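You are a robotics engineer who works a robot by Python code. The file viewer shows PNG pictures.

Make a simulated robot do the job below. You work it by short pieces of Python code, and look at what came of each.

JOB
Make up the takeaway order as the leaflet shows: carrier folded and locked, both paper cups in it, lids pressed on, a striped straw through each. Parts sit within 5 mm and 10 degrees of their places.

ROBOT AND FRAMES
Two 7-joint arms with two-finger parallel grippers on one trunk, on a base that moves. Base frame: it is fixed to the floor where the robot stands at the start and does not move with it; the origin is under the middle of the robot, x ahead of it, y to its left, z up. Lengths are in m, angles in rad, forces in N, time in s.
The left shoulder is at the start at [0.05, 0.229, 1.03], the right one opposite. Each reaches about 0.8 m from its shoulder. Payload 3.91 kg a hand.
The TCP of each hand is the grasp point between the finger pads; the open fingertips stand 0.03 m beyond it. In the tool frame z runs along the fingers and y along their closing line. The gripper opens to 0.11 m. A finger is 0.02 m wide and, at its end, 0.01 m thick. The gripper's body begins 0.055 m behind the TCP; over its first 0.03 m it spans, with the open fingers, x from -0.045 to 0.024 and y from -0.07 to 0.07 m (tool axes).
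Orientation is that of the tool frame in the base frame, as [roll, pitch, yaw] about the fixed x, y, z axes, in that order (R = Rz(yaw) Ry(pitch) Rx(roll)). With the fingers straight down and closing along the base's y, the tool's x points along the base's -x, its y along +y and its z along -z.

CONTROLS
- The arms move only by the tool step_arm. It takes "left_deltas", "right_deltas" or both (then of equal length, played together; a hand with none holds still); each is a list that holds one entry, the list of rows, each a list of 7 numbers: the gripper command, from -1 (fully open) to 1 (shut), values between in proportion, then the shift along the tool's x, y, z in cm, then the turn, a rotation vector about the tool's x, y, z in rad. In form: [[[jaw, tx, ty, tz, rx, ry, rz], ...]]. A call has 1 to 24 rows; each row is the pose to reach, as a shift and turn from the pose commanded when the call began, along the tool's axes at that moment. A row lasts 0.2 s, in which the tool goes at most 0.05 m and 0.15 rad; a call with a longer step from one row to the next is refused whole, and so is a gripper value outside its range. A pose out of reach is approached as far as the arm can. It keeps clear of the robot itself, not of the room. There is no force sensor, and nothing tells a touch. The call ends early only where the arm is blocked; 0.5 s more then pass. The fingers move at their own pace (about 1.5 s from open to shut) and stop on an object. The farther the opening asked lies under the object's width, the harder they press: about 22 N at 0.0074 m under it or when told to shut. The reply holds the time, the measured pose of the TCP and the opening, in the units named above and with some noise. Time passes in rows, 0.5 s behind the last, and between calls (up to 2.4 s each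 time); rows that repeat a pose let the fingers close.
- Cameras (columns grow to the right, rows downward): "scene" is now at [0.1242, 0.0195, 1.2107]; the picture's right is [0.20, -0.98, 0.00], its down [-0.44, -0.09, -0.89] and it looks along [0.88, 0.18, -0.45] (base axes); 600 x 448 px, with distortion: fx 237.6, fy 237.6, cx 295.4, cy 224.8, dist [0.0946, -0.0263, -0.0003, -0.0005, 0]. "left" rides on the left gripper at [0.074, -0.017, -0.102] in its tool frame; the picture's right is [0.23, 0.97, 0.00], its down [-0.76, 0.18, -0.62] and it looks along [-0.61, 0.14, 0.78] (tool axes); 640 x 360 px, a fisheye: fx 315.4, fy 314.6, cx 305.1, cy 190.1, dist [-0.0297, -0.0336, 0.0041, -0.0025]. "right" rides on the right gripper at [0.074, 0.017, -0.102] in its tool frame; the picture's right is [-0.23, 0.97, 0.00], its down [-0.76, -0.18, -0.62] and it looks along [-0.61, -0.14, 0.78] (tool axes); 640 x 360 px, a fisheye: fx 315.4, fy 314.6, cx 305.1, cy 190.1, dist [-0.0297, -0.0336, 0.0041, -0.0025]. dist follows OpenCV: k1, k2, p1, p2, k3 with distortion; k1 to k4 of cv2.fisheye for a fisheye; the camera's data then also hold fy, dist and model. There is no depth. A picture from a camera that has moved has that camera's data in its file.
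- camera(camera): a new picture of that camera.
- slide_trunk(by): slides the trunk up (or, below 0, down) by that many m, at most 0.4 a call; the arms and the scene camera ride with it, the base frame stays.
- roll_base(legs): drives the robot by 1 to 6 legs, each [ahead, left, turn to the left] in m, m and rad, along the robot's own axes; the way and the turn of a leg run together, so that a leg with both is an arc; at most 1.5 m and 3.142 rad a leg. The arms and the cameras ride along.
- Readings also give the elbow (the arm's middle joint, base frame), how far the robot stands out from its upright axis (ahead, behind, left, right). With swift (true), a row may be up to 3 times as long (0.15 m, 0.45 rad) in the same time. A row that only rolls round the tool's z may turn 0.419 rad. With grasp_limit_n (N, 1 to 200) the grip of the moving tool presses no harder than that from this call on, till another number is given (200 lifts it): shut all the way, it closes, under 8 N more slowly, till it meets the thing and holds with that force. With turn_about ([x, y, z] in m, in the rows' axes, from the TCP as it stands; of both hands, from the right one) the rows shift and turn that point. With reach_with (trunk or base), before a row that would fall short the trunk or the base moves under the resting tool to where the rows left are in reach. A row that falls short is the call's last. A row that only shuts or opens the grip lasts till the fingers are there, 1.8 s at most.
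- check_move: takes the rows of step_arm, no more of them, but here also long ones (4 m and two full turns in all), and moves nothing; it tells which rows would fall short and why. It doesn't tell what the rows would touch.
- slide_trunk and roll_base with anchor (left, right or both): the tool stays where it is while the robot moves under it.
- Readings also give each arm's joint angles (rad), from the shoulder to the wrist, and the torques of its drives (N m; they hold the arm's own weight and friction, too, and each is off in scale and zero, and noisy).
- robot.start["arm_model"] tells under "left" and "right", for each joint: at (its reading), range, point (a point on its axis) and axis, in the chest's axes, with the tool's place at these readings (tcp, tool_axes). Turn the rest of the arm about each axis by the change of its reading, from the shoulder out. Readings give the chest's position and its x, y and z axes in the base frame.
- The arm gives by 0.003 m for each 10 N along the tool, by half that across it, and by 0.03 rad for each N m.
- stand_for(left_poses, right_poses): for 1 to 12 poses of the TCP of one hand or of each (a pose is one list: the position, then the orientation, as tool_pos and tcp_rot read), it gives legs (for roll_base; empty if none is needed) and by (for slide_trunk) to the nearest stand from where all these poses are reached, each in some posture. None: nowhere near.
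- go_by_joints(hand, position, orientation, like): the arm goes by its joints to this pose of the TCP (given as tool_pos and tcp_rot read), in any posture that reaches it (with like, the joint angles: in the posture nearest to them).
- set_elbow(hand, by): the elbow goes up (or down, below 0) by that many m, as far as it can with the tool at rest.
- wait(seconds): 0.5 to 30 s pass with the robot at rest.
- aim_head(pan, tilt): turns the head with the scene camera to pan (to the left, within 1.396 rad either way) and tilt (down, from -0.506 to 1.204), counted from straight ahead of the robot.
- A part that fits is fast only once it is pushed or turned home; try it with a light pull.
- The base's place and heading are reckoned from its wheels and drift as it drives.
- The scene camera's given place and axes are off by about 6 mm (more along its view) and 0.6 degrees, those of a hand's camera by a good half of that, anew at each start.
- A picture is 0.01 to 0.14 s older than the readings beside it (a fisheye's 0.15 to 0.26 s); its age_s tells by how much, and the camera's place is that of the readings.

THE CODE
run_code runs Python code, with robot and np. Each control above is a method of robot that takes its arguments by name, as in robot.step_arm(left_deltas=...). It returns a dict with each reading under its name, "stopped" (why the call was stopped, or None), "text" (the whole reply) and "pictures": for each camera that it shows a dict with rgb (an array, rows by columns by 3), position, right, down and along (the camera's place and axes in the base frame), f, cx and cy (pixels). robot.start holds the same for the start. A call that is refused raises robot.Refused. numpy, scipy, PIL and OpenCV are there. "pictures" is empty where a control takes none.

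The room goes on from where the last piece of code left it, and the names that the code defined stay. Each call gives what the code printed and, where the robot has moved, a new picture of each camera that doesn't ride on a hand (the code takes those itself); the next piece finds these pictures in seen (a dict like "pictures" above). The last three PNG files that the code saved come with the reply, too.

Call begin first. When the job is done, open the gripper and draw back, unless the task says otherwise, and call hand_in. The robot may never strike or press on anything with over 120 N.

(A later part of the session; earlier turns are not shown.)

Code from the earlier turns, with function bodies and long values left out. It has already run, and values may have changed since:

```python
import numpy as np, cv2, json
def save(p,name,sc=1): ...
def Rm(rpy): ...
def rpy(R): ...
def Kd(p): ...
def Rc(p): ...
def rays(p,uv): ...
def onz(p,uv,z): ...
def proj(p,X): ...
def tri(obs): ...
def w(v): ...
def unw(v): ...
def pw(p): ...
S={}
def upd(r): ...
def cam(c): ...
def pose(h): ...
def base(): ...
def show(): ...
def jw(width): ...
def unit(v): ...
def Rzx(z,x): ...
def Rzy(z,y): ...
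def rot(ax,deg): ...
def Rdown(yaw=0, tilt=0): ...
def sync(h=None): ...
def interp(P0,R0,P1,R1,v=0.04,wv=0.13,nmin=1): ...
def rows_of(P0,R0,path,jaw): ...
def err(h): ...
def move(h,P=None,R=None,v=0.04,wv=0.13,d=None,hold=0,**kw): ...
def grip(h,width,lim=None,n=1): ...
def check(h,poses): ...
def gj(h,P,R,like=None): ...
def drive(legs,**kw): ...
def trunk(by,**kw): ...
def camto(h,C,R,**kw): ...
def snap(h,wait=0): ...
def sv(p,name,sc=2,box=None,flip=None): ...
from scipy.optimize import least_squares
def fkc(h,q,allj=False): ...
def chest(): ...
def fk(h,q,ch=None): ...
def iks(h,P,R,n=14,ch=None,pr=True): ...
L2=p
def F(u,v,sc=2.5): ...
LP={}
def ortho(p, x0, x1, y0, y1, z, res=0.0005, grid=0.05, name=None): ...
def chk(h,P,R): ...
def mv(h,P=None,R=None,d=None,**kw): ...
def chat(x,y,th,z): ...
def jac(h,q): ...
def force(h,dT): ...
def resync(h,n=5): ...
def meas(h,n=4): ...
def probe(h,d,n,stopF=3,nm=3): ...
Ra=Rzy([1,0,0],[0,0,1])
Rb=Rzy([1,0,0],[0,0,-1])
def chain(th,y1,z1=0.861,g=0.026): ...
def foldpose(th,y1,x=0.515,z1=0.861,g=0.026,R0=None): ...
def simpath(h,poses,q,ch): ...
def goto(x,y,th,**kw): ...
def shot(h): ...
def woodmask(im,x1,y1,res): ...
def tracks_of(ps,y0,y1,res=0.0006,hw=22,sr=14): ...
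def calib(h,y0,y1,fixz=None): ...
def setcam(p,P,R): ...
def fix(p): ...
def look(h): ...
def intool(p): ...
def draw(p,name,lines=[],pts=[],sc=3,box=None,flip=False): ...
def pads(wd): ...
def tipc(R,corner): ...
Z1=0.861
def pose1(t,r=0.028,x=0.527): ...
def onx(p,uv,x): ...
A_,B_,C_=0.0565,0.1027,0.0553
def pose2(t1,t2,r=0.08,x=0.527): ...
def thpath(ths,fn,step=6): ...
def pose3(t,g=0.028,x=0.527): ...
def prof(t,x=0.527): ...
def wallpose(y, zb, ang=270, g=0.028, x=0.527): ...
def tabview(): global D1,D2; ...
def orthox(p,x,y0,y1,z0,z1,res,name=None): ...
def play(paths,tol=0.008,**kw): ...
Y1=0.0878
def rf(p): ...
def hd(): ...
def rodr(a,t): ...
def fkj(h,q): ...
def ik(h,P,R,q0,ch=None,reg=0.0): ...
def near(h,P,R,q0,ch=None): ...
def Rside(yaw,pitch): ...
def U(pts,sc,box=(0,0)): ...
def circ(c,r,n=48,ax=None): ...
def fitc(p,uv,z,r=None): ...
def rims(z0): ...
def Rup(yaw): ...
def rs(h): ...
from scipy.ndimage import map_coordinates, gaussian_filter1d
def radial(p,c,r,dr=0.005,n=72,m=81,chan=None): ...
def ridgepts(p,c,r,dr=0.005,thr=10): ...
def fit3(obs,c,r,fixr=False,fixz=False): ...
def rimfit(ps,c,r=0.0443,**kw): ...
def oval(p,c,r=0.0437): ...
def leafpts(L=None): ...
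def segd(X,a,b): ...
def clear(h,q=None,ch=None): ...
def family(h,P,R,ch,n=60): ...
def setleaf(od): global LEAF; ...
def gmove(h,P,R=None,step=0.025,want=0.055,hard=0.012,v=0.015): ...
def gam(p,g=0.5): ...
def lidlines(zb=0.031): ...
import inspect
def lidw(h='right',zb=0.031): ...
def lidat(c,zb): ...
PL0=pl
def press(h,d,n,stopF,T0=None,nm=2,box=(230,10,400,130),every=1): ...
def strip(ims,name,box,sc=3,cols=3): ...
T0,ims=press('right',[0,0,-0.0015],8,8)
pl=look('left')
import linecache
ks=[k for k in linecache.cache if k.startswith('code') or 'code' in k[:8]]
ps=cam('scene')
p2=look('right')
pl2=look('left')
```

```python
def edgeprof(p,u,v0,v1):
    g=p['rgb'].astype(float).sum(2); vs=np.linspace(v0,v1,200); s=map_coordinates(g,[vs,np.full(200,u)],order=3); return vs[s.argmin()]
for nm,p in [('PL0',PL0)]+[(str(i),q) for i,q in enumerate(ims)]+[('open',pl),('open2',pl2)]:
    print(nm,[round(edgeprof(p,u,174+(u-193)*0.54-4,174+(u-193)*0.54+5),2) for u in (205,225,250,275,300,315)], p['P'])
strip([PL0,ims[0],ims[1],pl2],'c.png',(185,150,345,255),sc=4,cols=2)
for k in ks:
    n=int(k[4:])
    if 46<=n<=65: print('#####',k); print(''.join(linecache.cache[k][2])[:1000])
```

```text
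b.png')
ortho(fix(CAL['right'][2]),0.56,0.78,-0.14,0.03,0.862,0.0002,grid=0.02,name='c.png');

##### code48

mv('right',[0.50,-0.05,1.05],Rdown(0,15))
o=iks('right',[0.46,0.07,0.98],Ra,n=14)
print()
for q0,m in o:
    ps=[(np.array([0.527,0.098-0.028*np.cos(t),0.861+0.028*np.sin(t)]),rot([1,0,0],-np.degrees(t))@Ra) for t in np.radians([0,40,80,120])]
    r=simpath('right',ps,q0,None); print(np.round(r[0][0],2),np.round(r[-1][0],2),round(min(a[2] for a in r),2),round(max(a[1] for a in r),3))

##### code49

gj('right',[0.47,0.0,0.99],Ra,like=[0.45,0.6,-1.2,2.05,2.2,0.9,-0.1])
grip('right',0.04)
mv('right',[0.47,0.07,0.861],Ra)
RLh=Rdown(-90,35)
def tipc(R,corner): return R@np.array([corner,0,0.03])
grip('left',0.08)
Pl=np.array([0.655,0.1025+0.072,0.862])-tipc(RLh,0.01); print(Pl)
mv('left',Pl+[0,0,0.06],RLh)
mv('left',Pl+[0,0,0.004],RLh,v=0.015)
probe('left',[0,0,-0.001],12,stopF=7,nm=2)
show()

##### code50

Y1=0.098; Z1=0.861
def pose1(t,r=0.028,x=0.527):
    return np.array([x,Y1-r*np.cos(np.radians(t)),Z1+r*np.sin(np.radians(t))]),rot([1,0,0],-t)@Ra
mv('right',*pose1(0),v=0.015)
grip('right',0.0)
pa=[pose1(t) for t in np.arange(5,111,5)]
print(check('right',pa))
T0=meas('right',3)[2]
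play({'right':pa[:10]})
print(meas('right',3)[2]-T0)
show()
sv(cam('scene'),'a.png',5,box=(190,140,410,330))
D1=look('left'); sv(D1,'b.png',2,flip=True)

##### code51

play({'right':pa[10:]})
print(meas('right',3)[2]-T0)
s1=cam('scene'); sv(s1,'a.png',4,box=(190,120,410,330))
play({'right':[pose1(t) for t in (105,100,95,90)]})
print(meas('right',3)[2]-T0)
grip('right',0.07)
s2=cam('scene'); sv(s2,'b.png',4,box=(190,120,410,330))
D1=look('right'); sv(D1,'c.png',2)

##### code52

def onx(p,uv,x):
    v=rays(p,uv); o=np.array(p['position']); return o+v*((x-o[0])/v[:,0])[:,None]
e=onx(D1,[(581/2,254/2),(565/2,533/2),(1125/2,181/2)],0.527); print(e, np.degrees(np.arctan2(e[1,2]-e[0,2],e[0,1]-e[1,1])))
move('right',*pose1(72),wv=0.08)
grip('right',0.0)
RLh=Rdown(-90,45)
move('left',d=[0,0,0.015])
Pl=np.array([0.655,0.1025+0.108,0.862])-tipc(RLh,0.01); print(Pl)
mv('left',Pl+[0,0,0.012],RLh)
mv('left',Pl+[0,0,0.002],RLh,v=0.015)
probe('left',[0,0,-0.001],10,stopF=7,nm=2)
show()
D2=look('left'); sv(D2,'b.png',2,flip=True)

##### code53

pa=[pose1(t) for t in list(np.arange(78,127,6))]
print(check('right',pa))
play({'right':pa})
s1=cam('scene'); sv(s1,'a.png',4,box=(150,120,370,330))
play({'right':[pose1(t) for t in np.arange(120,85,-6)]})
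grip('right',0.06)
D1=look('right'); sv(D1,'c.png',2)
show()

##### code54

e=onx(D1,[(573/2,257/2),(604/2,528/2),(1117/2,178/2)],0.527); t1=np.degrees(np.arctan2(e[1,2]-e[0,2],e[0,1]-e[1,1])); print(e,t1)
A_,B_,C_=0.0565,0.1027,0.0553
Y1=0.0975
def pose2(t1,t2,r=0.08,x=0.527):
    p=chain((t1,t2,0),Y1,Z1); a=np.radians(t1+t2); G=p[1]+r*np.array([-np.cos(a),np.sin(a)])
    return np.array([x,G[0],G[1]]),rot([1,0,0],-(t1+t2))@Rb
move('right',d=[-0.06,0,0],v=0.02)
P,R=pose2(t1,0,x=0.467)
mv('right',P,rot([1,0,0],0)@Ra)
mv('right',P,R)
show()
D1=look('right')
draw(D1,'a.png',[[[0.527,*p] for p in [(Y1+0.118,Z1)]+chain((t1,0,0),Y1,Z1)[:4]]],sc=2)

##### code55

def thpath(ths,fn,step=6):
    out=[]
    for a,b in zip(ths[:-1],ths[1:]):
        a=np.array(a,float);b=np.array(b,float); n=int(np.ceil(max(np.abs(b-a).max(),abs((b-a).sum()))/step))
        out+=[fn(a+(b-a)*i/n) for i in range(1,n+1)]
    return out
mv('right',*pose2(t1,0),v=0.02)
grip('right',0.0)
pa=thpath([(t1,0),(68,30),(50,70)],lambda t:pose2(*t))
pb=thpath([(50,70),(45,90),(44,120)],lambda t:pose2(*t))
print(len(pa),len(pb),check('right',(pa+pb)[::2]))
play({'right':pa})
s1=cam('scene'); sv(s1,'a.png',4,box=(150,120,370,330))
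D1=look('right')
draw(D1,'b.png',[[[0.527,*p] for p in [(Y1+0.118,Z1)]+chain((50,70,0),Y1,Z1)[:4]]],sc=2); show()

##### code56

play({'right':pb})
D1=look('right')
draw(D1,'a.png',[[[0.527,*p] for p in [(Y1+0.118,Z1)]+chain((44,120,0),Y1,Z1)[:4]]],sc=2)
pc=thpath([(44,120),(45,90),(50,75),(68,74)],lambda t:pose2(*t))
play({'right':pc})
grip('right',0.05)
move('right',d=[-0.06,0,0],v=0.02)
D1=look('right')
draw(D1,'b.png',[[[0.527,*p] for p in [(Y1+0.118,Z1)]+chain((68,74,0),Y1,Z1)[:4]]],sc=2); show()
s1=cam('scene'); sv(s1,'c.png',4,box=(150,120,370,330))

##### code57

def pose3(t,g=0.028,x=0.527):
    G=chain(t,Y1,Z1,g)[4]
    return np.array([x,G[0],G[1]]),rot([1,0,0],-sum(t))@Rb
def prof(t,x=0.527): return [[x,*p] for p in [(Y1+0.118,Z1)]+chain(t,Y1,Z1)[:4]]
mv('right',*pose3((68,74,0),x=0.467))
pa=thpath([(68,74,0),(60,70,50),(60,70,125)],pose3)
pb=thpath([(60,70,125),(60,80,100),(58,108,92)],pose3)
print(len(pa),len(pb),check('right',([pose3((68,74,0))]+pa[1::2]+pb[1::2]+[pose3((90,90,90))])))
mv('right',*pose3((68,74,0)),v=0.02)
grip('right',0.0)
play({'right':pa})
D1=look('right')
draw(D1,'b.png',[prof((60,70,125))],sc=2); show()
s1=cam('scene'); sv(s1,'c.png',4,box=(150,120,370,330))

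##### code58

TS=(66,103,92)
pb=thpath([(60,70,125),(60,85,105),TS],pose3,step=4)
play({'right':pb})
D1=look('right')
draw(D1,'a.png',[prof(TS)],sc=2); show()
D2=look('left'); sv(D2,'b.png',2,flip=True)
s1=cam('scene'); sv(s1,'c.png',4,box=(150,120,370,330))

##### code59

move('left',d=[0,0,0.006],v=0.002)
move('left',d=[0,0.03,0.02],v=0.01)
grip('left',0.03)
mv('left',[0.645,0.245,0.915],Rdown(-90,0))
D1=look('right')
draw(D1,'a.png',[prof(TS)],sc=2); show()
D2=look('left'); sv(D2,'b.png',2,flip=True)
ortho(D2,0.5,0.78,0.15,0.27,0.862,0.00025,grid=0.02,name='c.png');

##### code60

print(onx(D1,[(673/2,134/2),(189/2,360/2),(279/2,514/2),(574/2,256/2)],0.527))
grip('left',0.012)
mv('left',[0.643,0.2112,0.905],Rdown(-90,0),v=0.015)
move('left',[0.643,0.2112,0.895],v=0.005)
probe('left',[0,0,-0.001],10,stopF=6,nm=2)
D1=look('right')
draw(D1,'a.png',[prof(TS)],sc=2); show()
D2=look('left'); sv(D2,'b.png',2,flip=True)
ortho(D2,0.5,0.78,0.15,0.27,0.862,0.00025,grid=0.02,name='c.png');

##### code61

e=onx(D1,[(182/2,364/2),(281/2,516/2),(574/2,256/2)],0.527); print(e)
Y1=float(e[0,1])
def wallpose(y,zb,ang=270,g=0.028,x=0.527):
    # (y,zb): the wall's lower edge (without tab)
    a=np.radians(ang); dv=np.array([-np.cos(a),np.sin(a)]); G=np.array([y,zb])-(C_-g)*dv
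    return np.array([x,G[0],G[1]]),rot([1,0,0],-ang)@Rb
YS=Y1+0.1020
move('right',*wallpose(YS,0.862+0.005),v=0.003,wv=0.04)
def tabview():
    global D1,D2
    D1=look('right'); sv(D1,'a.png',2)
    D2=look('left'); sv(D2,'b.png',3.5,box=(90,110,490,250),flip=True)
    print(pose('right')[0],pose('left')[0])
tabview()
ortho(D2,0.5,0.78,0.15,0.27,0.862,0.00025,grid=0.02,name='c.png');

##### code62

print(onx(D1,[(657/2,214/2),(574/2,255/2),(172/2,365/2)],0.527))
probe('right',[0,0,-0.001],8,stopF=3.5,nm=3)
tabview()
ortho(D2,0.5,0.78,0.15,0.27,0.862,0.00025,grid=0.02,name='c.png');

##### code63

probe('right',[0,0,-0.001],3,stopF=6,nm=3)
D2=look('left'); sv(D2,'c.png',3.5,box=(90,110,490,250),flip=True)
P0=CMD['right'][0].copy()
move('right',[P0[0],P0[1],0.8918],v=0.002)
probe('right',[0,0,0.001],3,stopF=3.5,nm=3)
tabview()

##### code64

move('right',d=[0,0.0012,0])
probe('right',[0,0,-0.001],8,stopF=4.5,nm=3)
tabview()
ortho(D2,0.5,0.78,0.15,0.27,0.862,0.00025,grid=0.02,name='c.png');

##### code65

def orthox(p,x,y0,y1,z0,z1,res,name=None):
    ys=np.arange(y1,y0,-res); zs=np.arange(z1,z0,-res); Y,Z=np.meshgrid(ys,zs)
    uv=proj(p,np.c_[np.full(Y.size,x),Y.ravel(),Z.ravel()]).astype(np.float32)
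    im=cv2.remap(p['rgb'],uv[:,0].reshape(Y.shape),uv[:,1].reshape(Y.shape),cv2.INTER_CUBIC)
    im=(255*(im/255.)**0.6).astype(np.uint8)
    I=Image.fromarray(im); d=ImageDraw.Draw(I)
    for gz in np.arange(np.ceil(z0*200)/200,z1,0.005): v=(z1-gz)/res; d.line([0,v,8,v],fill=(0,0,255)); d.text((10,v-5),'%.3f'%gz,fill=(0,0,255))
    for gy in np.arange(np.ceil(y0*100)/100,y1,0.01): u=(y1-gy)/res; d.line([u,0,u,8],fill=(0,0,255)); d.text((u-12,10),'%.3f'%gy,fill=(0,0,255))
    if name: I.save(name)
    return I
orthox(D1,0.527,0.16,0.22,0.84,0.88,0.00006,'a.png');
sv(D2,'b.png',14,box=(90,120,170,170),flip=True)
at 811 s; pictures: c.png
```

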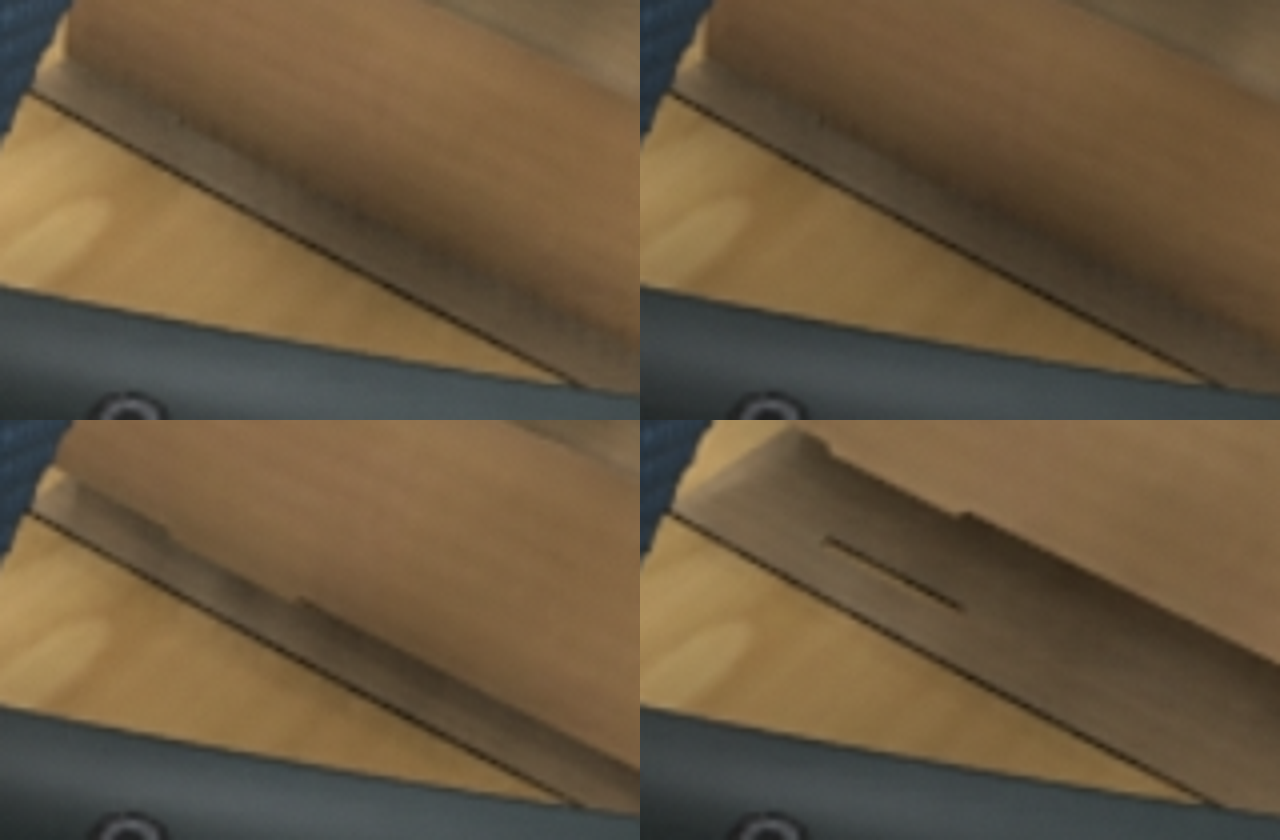

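```python
LC=np.array([0.71,-0.55,1.0])
for k,v in list(globals().items()):
    if isinstance(v,dict) and 'rgb' in v and 'position' in v:
        d=LC-np.array(v['position']); 
        if np.linalg.norm(d)<0.6 and d@np.array(v['along'])/np.linalg.norm(d)>0.6: print(k,np.round(v['position'],2),round(np.linalg.norm(d),2),v['rgb'].shape)
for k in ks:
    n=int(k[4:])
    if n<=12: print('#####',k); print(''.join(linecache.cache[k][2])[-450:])
```

```text
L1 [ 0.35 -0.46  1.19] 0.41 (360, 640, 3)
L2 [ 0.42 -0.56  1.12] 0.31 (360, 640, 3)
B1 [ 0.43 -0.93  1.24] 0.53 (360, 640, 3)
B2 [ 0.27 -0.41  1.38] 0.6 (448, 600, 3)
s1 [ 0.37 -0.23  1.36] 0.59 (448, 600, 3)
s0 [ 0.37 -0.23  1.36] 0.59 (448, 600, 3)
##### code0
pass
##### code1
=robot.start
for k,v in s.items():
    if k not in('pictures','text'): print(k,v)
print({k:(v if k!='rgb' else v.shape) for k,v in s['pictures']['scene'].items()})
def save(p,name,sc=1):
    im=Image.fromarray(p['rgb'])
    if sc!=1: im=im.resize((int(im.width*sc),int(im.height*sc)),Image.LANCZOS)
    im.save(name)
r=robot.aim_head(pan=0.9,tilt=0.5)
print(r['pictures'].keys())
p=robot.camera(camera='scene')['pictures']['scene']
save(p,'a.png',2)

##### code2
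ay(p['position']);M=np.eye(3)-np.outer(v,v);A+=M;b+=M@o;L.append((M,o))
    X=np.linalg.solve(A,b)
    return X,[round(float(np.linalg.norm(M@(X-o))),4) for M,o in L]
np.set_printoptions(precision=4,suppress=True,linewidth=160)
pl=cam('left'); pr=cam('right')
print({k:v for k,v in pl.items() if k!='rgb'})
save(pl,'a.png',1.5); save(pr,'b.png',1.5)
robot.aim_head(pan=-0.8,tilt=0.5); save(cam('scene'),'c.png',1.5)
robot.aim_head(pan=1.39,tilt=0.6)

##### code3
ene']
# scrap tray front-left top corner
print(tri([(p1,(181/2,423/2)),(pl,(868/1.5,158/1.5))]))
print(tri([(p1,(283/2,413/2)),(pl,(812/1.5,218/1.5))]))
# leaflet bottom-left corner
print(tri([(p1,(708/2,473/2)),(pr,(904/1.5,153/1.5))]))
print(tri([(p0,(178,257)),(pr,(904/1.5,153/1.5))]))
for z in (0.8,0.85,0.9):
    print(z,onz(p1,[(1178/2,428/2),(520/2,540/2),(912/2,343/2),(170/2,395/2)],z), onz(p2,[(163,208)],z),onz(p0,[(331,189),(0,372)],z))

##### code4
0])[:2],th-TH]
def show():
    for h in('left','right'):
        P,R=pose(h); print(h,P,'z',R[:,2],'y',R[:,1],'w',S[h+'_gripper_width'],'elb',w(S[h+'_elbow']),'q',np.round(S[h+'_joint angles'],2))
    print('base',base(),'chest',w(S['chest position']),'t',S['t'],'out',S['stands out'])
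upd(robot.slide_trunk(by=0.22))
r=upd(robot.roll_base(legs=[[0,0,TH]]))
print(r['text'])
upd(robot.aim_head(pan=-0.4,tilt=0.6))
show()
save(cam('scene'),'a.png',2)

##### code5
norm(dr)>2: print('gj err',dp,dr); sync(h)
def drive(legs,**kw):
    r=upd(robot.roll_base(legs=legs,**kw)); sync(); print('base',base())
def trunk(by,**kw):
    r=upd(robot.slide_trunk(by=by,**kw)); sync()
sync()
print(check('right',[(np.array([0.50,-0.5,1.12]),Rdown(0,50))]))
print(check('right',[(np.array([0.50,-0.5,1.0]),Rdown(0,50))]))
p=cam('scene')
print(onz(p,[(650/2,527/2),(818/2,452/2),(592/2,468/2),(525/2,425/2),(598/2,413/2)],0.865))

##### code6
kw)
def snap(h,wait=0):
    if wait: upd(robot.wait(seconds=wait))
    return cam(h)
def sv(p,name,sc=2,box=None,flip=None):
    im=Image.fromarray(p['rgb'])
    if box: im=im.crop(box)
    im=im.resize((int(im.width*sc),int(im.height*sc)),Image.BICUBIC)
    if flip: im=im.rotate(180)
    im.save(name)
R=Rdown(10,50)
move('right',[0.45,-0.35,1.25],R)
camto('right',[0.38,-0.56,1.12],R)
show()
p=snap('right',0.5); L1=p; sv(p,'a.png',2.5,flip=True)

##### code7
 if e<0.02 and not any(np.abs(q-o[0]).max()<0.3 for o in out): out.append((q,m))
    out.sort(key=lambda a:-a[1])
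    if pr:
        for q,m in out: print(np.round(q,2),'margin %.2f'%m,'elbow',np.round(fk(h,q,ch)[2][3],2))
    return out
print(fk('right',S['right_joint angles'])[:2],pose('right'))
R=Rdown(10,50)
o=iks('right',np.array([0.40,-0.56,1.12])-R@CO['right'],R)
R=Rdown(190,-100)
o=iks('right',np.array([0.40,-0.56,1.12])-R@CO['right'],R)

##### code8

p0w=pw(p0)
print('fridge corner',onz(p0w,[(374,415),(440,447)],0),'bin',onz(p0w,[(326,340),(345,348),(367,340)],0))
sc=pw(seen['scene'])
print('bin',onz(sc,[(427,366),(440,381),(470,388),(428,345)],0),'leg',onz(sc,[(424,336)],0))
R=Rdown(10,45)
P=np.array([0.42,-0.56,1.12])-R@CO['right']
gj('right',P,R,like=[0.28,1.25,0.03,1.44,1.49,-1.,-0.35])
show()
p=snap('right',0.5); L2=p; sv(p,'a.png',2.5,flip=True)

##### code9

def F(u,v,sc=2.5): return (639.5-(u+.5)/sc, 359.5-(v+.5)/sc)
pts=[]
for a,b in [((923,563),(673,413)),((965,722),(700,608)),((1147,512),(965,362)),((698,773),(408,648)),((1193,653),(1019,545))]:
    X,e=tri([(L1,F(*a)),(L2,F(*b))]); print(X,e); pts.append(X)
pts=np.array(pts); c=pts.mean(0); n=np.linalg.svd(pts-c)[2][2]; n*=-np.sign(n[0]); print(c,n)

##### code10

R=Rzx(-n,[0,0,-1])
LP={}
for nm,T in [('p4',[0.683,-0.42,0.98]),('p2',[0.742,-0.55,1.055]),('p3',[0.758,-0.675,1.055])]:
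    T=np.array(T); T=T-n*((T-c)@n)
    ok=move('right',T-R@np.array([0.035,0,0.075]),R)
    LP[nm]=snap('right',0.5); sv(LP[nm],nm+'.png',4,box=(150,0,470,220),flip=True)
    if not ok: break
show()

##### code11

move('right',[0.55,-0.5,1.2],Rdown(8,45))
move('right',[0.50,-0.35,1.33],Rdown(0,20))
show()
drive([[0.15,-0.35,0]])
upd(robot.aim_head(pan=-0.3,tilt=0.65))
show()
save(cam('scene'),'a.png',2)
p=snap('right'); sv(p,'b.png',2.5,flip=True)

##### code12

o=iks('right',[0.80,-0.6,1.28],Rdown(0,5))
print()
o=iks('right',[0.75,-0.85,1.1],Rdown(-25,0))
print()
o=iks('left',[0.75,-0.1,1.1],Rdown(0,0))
at 811 s; pictures: none, as the robot has not moved
```

```python
sv(L2,'a.png',4,box=(130,0,520,300),flip=True)
sv(LP['p4'],'b.png',4,box=(150,0,470,220),flip=True)
sv(LP['p3'],'c.png',4,box=(150,0,470,220),flip=True)
```

```text
at 811 s; pictures: a.png, b.png, c.png
```

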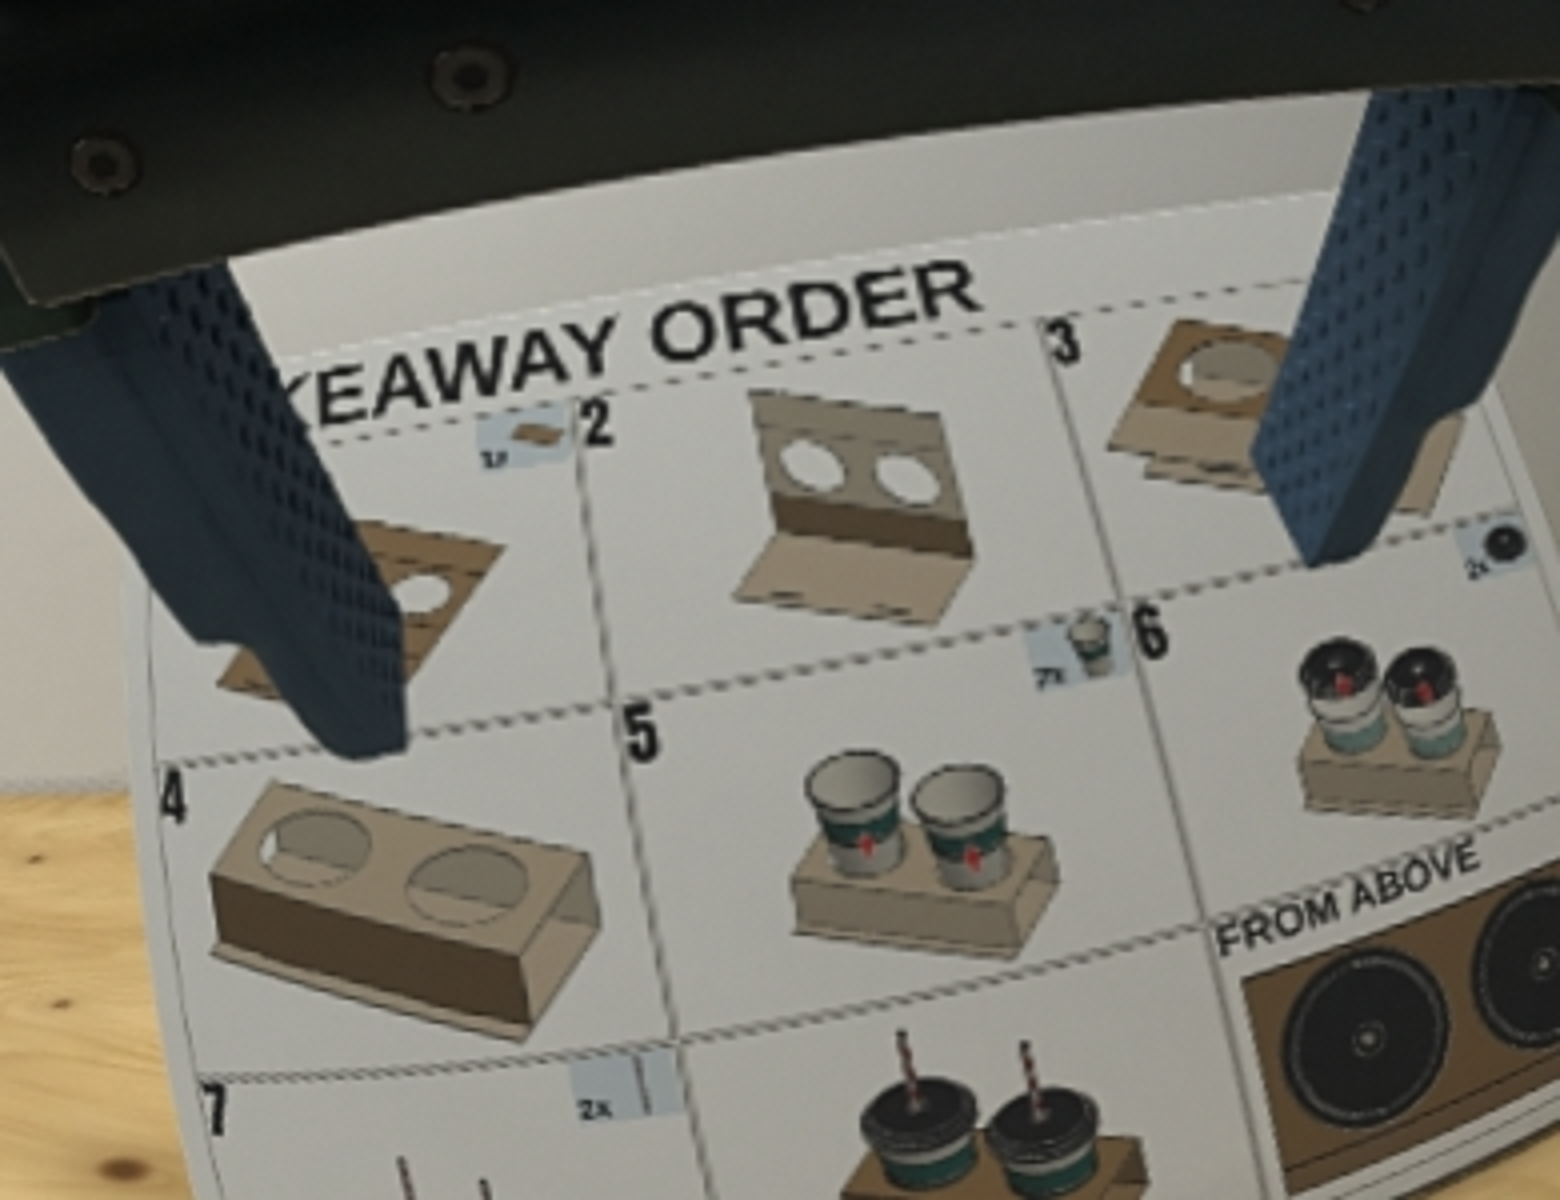

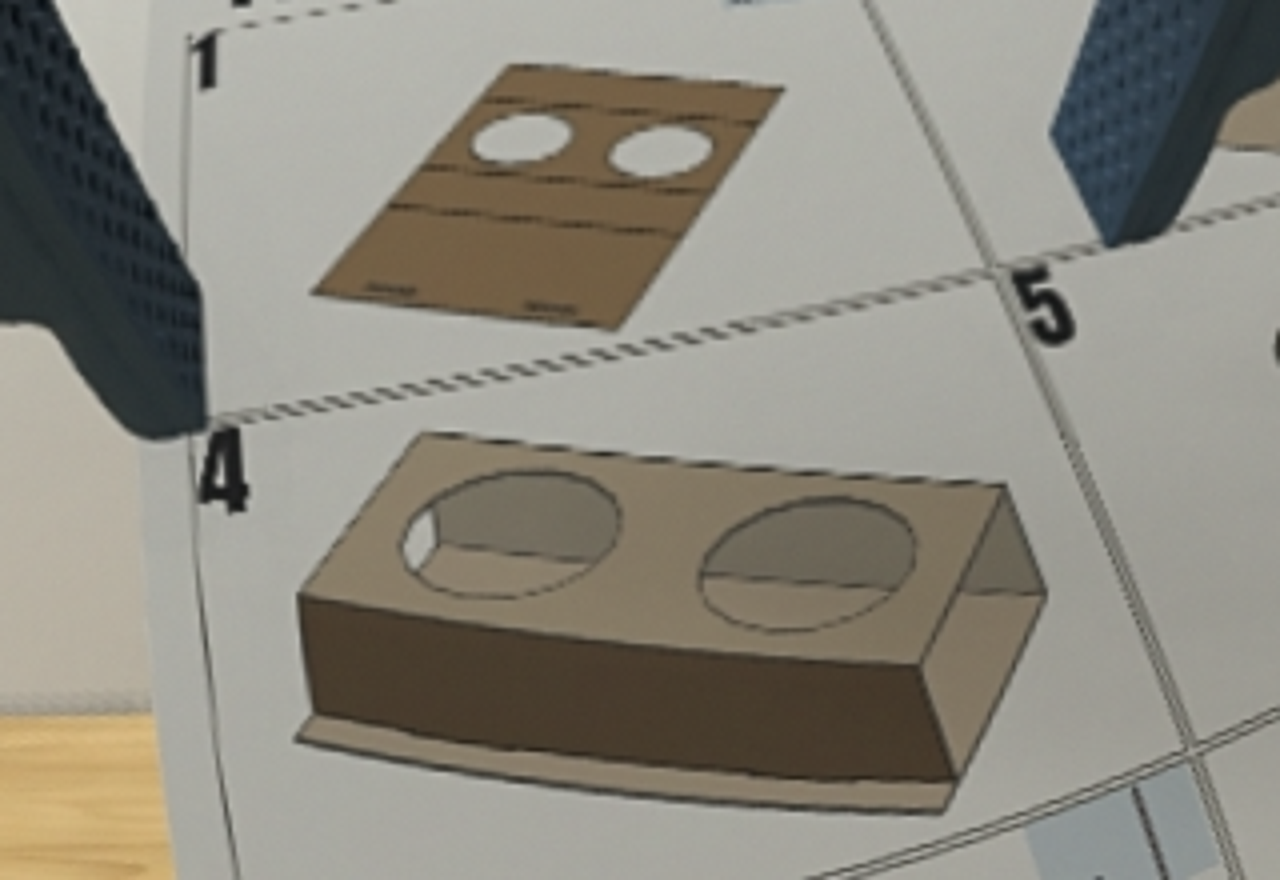

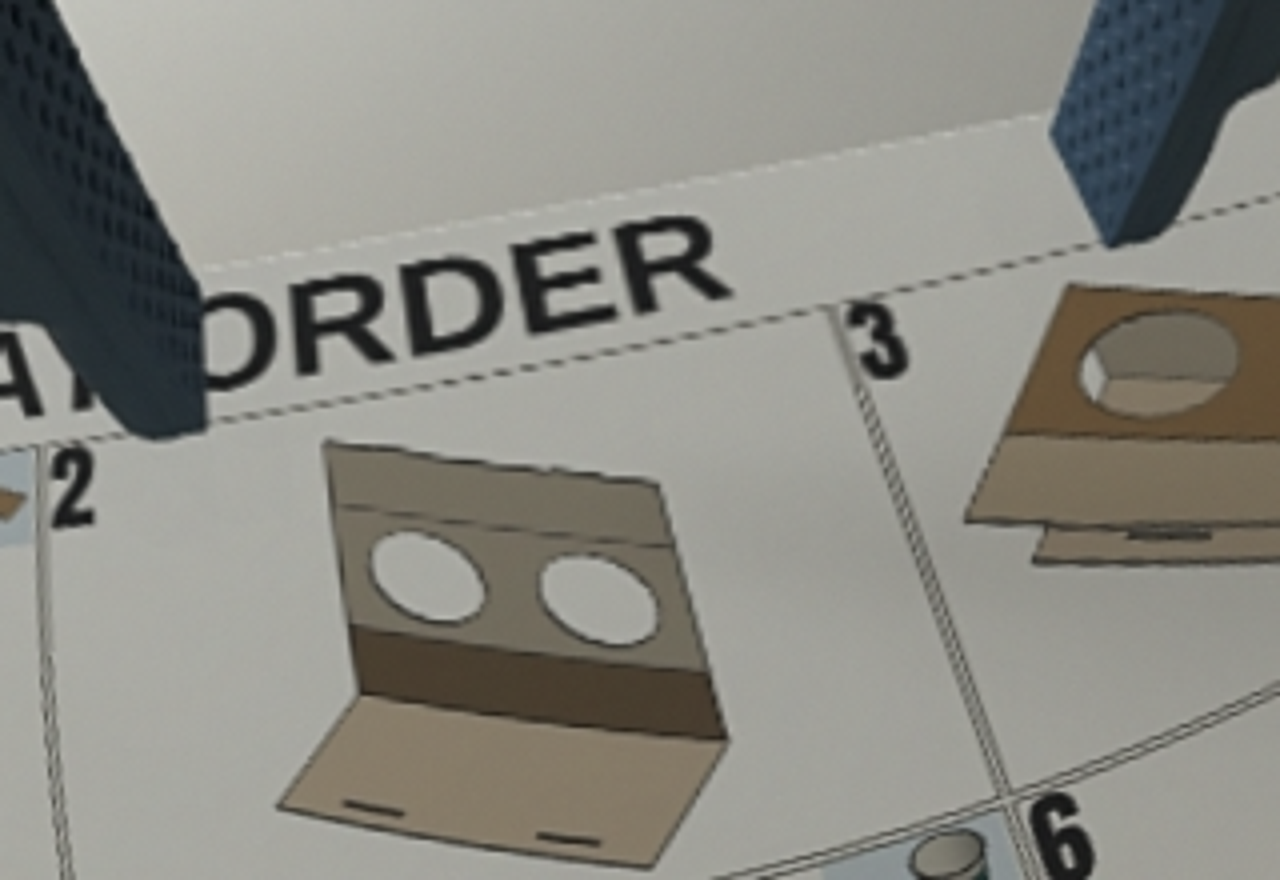

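```python
strip([PL0,ims[-1],pl,pl2],'c.png',(240,20,380,130),sc=5,cols=2)
print(S['t'])
print(Ra,Rb,A_,B_,C_,Y1,Z1)
```

```text
810.8
[[0. 0. 1.]
 [1. 0. 0.]
 [0. 1. 0.]] [[ 0.  0.  1.]
 [-1.  0.  0.]
 [ 0. -1.  0.]] 0.0565 0.1027 0.0553 0.0878 0.861
at 811 s; pictures: c.png
```

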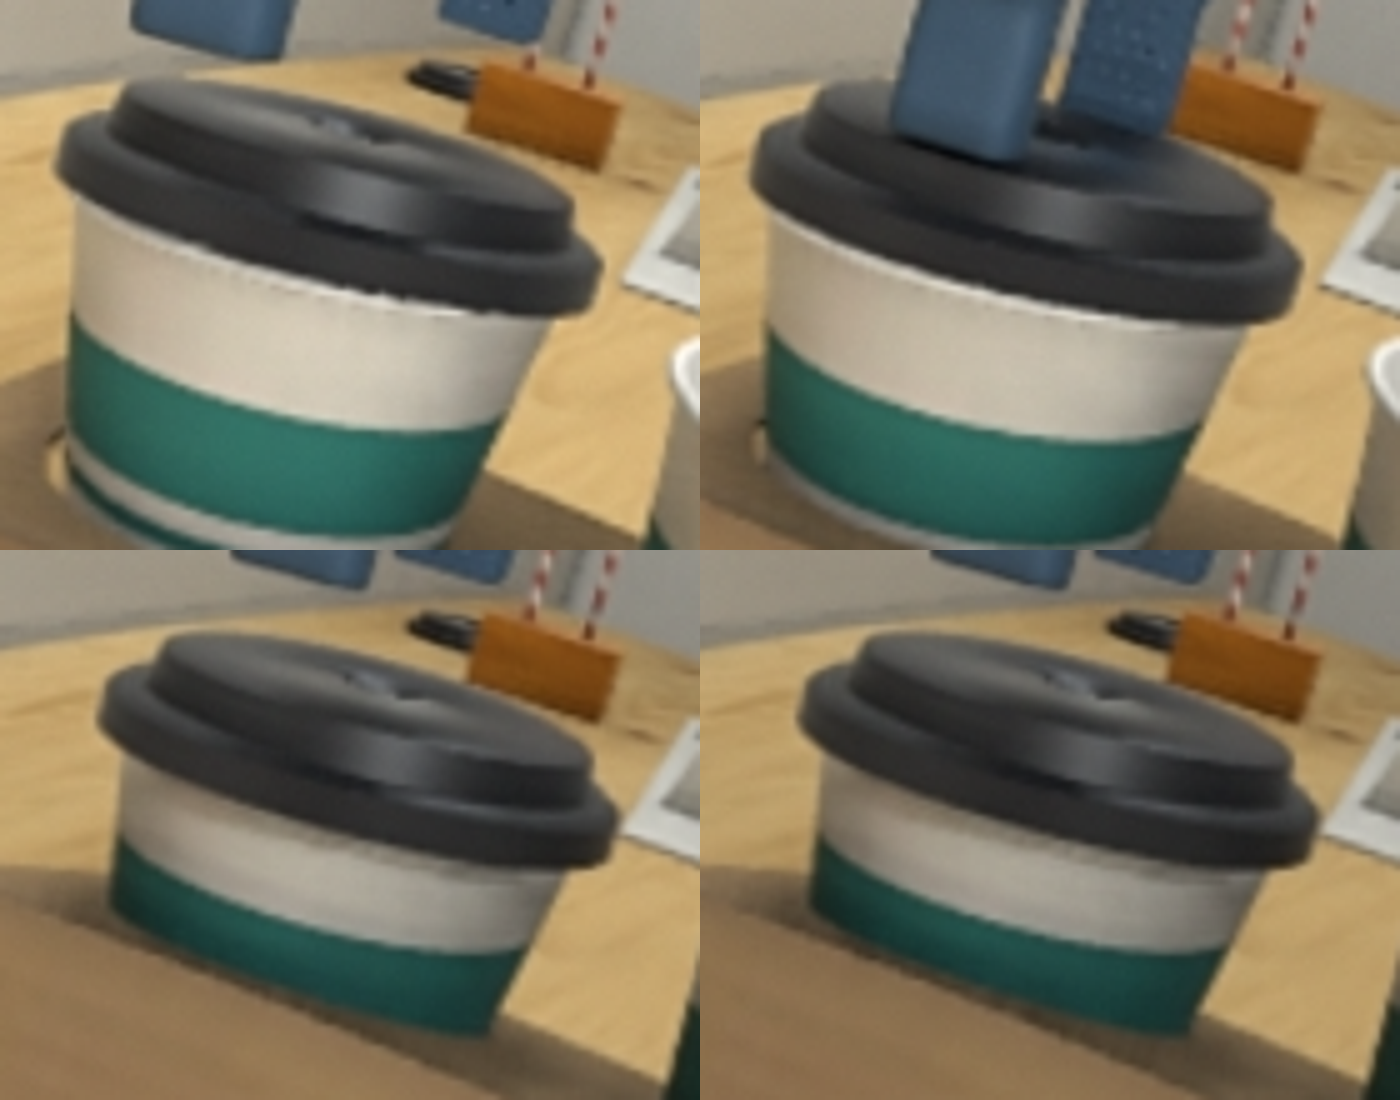

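```python
def lidmodel(c,tx=0,ty=0):
    # c: centre of the skirt's bottom; tilt about x, y in degrees
    R=rot([1,0,0],tx)@rot([0,1,0],ty)
    return [np.array(c)+circ([0,0,z],r)@R.T for z,r in [(0,0.048),(0.006,0.048),(0.0155,0.0395)]]
def silh(p,L):
    uv=proj(p,np.vstack(L)).astype(np.float32); return cv2.convexHull(uv)[:,0]
def sdist(h,pts): return np.array([cv2.pointPolygonTest(h.reshape(-1,1,2),(float(u),float(v)),True) for u,v in pts])
def lidedge(p,L,thr=25,reach=7):
    h=silh(p,L); c=h.mean(0); out=[]; g=p['rgb'].astype(float); g=g[...,0]*0.6+g[...,1]*0.4; b=p['rgb'][...,2].astype(float)-p['rgb'][...,0]
    hh=np.vstack([np.linspace(a,e,max(1,int(np.linalg.norm(a-e)/3)),endpoint=False) for a,e in zip(h,np.roll(h,-1,0))])
    for i,u in enumerate(hh):
        t=hh[(i+1)%len(hh)]-hh[i-1]; n=unit(np.array([t[1],-t[0]])); n*=np.sign(n@(u-c))
        s=np.linspace(-reach,reach,57); X=u+s[:,None]*n
        if X.min()<1 or X[:,0].max()>638 or X[:,1].max()>358: continue
        v=map_coordinates(g,[X[:,1],X[:,0]],order=1); bb=map_coordinates(b,[X[:,1],X[:,0]],order=1)
        dv=np.gradient(gaussian_filter1d(v,2)); j=dv.argmax()
        if 6<j<50 and v[j+6]-v[j-6]>thr and bb.max()<18 and v[j-6]<95: out.append(X[j])
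    return np.array(out)
def lidfit(ps,c,t=(0,0),fixt=False,fixz=False):
    a=np.r_[c,t].astype(float)
    for reach in (10,5,4):
        E=[lidedge(p,lidmodel(a[:3],*a[3:]),reach=reach) for p in ps]; a0=a.copy()
        def f(x):
            L=lidmodel(x[:3],*x[3:]); return np.concatenate([sdist(silh(p,L),e) for p,e in zip(ps,E)]+[(x[3:]-a0[3:])*(100 if fixt else 0.01),[(x[2]-a0[2])*(1e5 if fixz else 1)]])
        s=least_squares(f,a,loss='soft_l1',f_scale=0.4,x_scale=[.001,.001,.001,1,1],diff_step=None,jac=lambda x:np.array([(f(x+d)-f(x-d))/2/d.sum() for d in np.diag([1e-4,1e-4,1e-4,.1,.1])]).T); a=s.x
    print('lid',a[:3],'tilt',a[3:],'res %.2f'%np.median(np.abs(s.fun)),[len(e) for e in E]); return a
a=lidfit([p2,pl2],[0.771,0.123,0.971])
draw(p2,'a.png',lidmodel(a[:3],*a[3:]),sc=4,box=(170,0,450,250))
draw(pl2,'b.png',lidmodel(a[:3],*a[3:]),sc=6,box=(230,10,400,130))
a0=lidfit([PL0],[0.771,0.1363,0.972])
```

```text
lid [0.7718 0.1227 0.9687] tilt [ 1.7135 -1.4646] res 0.22 [92, 47]
lid [0.7718 0.1327 0.9693] tilt [3.1844 0.5071] res 0.11 [31]
at 811 s; pictures: a.png, b.png
```

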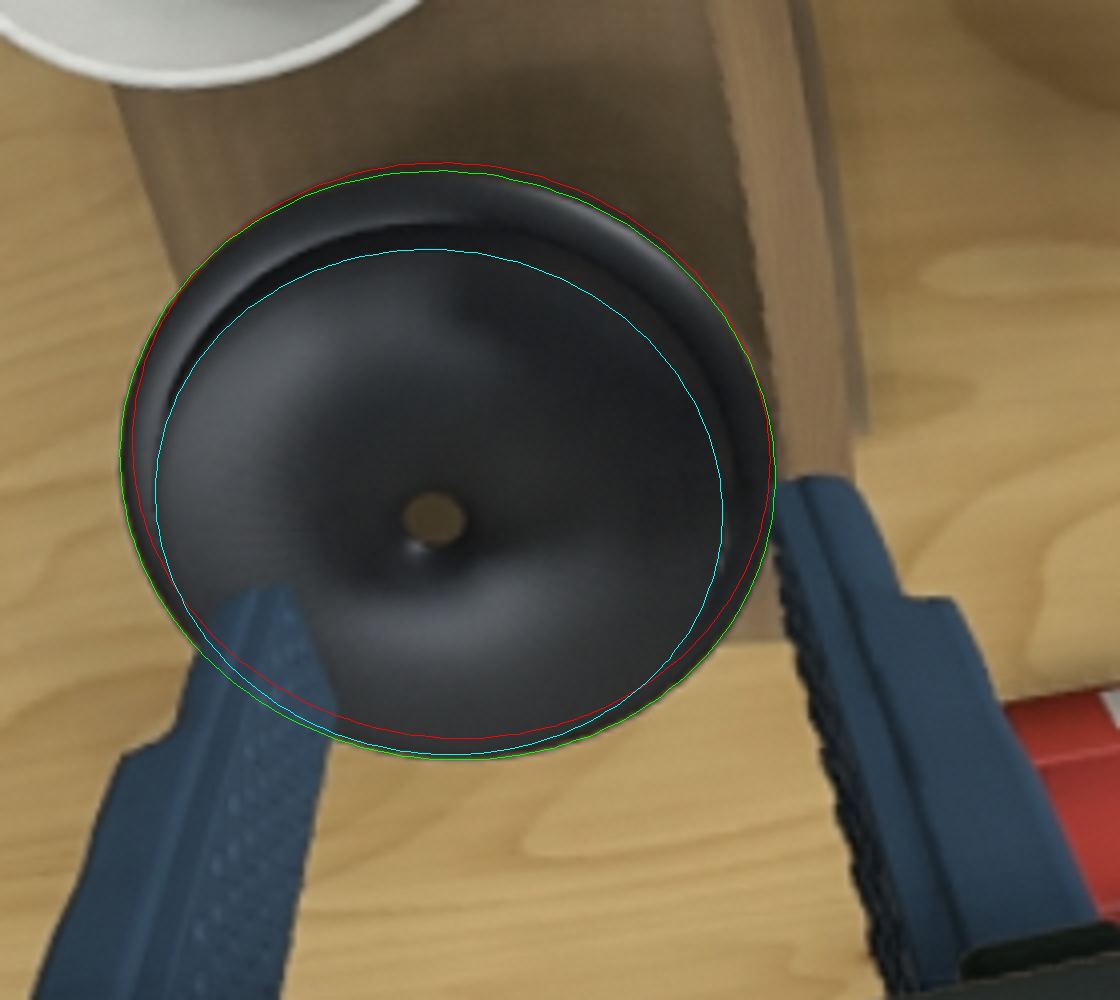

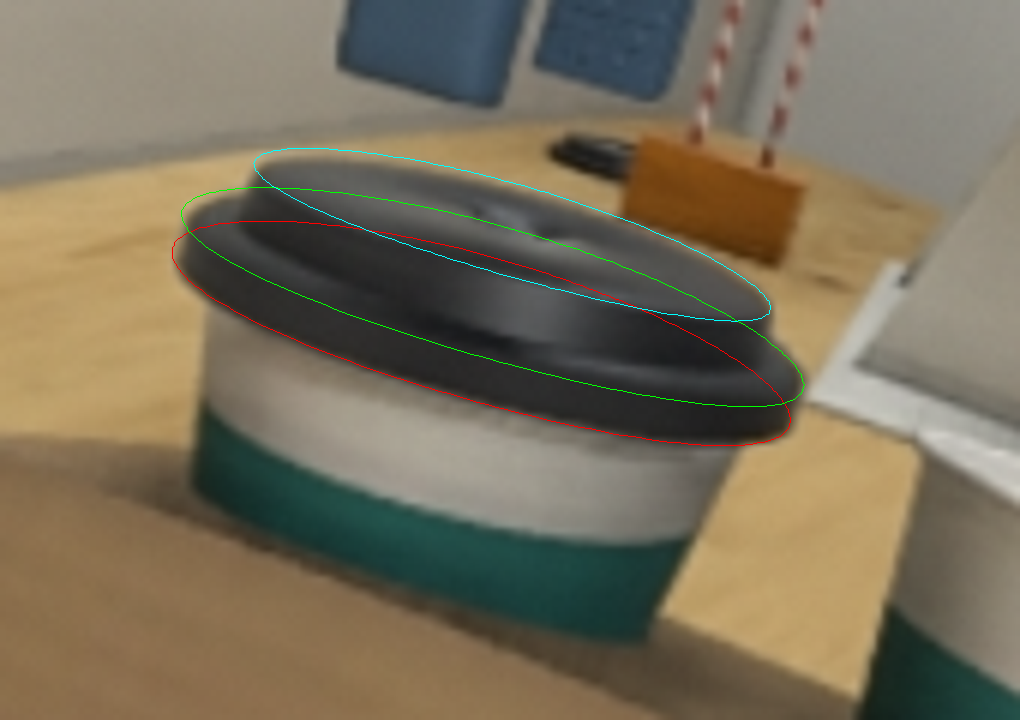

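```python
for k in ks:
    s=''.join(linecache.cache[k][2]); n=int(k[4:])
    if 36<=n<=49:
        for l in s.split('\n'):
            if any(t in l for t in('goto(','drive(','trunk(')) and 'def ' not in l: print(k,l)
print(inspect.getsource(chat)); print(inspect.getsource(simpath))
def Rwall(ang,pitch): return rot([1,0,0],270-ang)@Rside(0,pitch)
for bx,cz in ((0.08,1.2),(0.12,1.2),(0.12,1.28)):
    ch=chat(bx,0.107,0,cz); print('stance',bx,cz)
    iks('right',[0.595,0.19,0.893],Rwall(270,20),ch=ch,n=10)
    print(' left'); iks('left',[0.715,0.21,0.935],Rside(-90,40),ch=ch,n=8)
    print(' right lid'); iks('right',[0.772,0.136,1.01],Rdown(0),ch=ch,n=6)
```

```text
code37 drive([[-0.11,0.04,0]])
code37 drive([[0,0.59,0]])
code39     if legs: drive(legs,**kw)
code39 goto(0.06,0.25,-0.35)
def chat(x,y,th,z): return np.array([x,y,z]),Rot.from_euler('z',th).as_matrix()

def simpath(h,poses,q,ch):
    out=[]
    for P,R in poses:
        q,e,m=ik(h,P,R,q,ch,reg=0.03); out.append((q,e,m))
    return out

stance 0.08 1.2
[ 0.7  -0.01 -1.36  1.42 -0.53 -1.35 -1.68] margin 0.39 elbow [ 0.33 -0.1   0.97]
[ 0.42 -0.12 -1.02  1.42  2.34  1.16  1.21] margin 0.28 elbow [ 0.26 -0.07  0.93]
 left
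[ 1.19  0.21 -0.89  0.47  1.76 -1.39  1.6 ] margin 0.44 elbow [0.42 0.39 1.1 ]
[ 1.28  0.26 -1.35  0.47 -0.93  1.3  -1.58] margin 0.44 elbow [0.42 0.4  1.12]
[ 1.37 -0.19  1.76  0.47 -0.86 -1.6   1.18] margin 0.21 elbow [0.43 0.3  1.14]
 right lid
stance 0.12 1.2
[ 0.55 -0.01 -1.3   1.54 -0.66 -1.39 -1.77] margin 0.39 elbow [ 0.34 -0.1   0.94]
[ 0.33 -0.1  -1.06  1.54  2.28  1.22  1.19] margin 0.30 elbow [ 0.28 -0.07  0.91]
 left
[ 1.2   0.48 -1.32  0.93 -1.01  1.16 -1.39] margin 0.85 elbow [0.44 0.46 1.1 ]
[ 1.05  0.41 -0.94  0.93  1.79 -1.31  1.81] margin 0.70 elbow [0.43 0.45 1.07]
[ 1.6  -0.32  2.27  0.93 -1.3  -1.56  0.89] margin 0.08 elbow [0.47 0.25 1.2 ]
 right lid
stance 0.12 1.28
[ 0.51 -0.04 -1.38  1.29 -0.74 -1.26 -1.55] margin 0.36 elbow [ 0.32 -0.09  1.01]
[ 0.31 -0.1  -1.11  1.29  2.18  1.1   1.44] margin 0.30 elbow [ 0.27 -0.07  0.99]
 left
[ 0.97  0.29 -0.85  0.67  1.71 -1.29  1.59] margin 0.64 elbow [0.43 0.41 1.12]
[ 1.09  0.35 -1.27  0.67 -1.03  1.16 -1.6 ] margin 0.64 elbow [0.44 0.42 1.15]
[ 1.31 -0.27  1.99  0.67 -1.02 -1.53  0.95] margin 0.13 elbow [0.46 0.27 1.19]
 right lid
at 811 s; pictures: none, as the robot has not moved
```

```python
mv('right',[0.75,0.10,1.10],v=0.02)
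mv('right',[0.70,-0.02,1.15],v=0.03)
goto(0.12,base()[1],0.0)
trunk(-0.06); show()
P=np.array([0.52,-0.02,1.10]); R=Rwall(255,25)
q=near('right',P,R,[0.33,-0.1,-1.06,1.54,2.28,1.22,1.19])
```

```text
base [0.1295 0.1043 0.007 ]
left [0.6039 0.2835 0.9061] z [ 0.4225 -0.9064  0.0022] y [-0.9064 -0.4225  0.0043] w 0.1 elb [0.2375 0.5199 0.9763] q [ 0.2   0.64 -0.44  1.42 -0.74  0.9  -1.82]
right [ 0.6019 -0.0212  1.0918] z [ 0.002   0.0046 -1.    ] y [-0.0036  1.      0.0046] w 0.0558 elb [ 0.4417 -0.2754  1.2674] q [ 1.73  0.59 -1.61  1.66  1.71 -1.6   1.07]
base [0.129  0.1043 0.007 ] chest [0.1246 0.1073 1.2235] t 816.2 out [0.548, 0.295, 0.477, 0.447]
like [ 0.17 -0.02 -0.51  2.49  2.77  1.6   0.52] err 0.349 margin 0.02 elbow [ 0.25 -0.11  0.92]
at 816 s; pictures: scene
```

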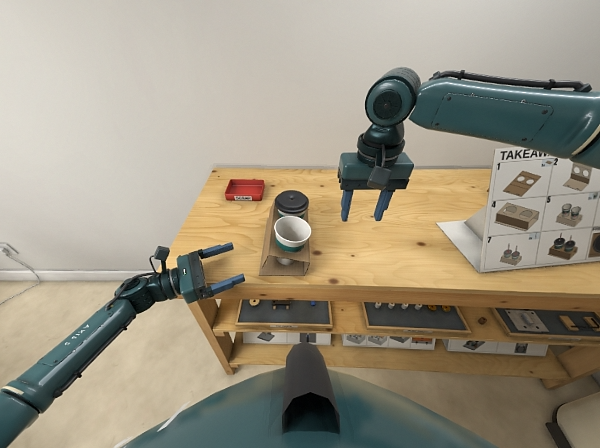

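```python
print(S['stopped'],S['left_joint torques'])
move('left',d=[0,0,0.06],v=0.015); print(S['left_joint torques'])
for P in ([0.53,0.10,1.02],[0.53,0.18,0.92],[0.595,0.19,0.893]):
    print(P); iks('right',P,Rwall(255,25),n=12)
```

```text
None [8.45, 4.35, 4.11, 4.59, 0.8, 0.34, -0.07]
[8.78, 5.01, 4.98, 4.4, 0.8, 0.21, -0.05]
[0.53, 0.1, 1.02]
[ 0.05 -0.01 -0.84  2.25  2.48  1.34  0.85] margin 0.26 elbow [ 0.2  -0.1   0.91]
[ 0.26  0.15 -0.99  2.25 -0.57 -1.5  -2.07] margin 0.26 elbow [ 0.27 -0.15  0.93]
[ 1.76  0.1  -2.21  2.25 -2.78  1.7   2.6 ] margin 0.08 elbow [ 0.48 -0.13  1.27]
[0.53, 0.18, 0.92]
[ 0.29  0.06 -1.21  1.83 -0.74 -1.35 -1.73] margin 0.46 elbow [ 0.27 -0.12  0.93]
[ 0.1  -0.03 -1.04  1.83  2.29  1.19  1.25] margin 0.37 elbow [ 0.22 -0.09  0.92]
[0.595, 0.19, 0.893]
[ 0.54  0.06 -1.31  1.58 -0.56 -1.28 -1.53] margin 0.46 elbow [ 0.34 -0.12  0.96]
[ 0.26 -0.07 -0.99  1.58  2.37  1.08  1.34] margin 0.33 elbow [ 0.27 -0.08  0.93]
[ 1.47 -0.21 -2.36  1.58 -2.84  1.42  2.63] margin 0.02 elbow [ 0.47 -0.04  1.18]
at 817 s; pictures: scene
```

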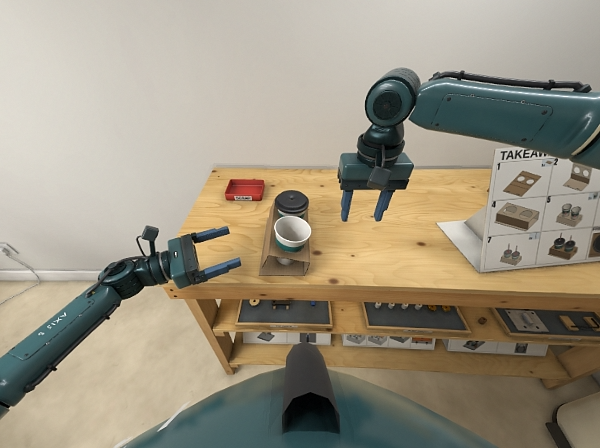

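```python
def jprev(h,q1,n=8):
    q0=np.array(S[h+'_joint angles'])
    for t in np.linspace(0,1,n):
        P,R,pt=fk(h,q0+(np.array(q1)-q0)*t); print('  tip',np.round(P+0.03*R[:,2],2),'cam',np.round(P+R@[0.074,0,-0.102],2),'wrist',np.round(pt[5],2),'elb',np.round(pt[3],2))
P=np.array([0.66,-0.06,1.09]); R=Rwall(260,20)
for q0 in ([0.26,0.15,-0.99,2.25,-0.57,-1.5,-2.07],[0.26,-0.07,-0.99,1.58,2.37,1.08,1.34]):
    q=near('right',P,R,q0); jprev('right',q)
```

```text
like [ 0.56  0.61 -0.64  2.18  0.02 -1.27 -2.13] err 0.000 margin 0.33 elbow [ 0.33 -0.29  1.01]
  tip [ 0.6  -0.02  1.06] cam [ 0.53 -0.02  1.19] wrist [ 0.6  -0.02  1.28] elb [ 0.44 -0.28  1.27]
  tip [ 0.62 -0.    1.03] cam [ 0.54 -0.04  1.15] wrist [ 0.59 -0.01  1.25] elb [ 0.45 -0.28  1.22]
  tip [0.63 0.02 1.02] cam [ 0.56 -0.06  1.13] wrist [ 0.57 -0.01  1.23] elb [ 0.44 -0.28  1.18]
  tip [0.65 0.03 1.02] cam [ 0.59 -0.07  1.12] wrist [ 0.55 -0.01  1.21] elb [ 0.43 -0.28  1.14]
  tip [0.67 0.03 1.03] cam [ 0.61 -0.07  1.13] wrist [ 0.53 -0.02  1.19] elb [ 0.41 -0.28  1.1 ]
  tip [0.68 0.02 1.04] cam [ 0.62 -0.07  1.15] wrist [ 0.52 -0.03  1.18] elb [ 0.39 -0.28  1.07]
  tip [ 0.69 -0.01  1.06] cam [ 0.61 -0.08  1.17] wrist [ 0.5  -0.05  1.17] elb [ 0.36 -0.29  1.04]
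  tip [ 0.69 -0.06  1.08] cam [ 0.59 -0.08  1.19] wrist [ 0.48 -0.07  1.15] elb [ 0.33 -0.29  1.01]
like [ 0.26 -0.38 -0.04  2.17  2.84  1.2  -0.02] err 0.174 margin 0.02 elbow [ 0.27 -0.    0.95]
  tip [ 0.6  -0.02  1.06] cam [ 0.53 -0.02  1.19] wrist [ 0.6  -0.02  1.28] elb [ 0.44 -0.28  1.27]
  tip [0.54 0.16 1.08] cam [0.49 0.07 1.19] wrist [0.57 0.04 1.26] elb [ 0.46 -0.24  1.21]
  tip [0.47 0.28 1.19] cam [0.44 0.13 1.22] wrist [0.53 0.08 1.26] elb [ 0.47 -0.2   1.15]
  tip [0.46 0.29 1.34] cam [0.42 0.15 1.28] wrist [0.51 0.09 1.26] elb [ 0.46 -0.16  1.09]
  tip [0.53 0.21 1.43] cam [0.44 0.13 1.34] wrist [0.49 0.07 1.26] elb [ 0.43 -0.12  1.04]
  tip [0.64 0.1  1.41] cam [0.49 0.07 1.36] wrist [0.49 0.04 1.25] elb [ 0.38 -0.08  1.  ]
  tip [ 0.71 -0.    1.27] cam [ 0.56 -0.    1.31] wrist [ 0.49 -0.    1.21] elb [ 0.33 -0.04  0.96]
  tip [ 0.69 -0.05  1.08] cam [ 0.59 -0.06  1.2 ] wrist [ 0.48 -0.05  1.16] elb [ 0.27 -0.    0.95]
at 817 s; pictures: none, as the robot has not moved
```

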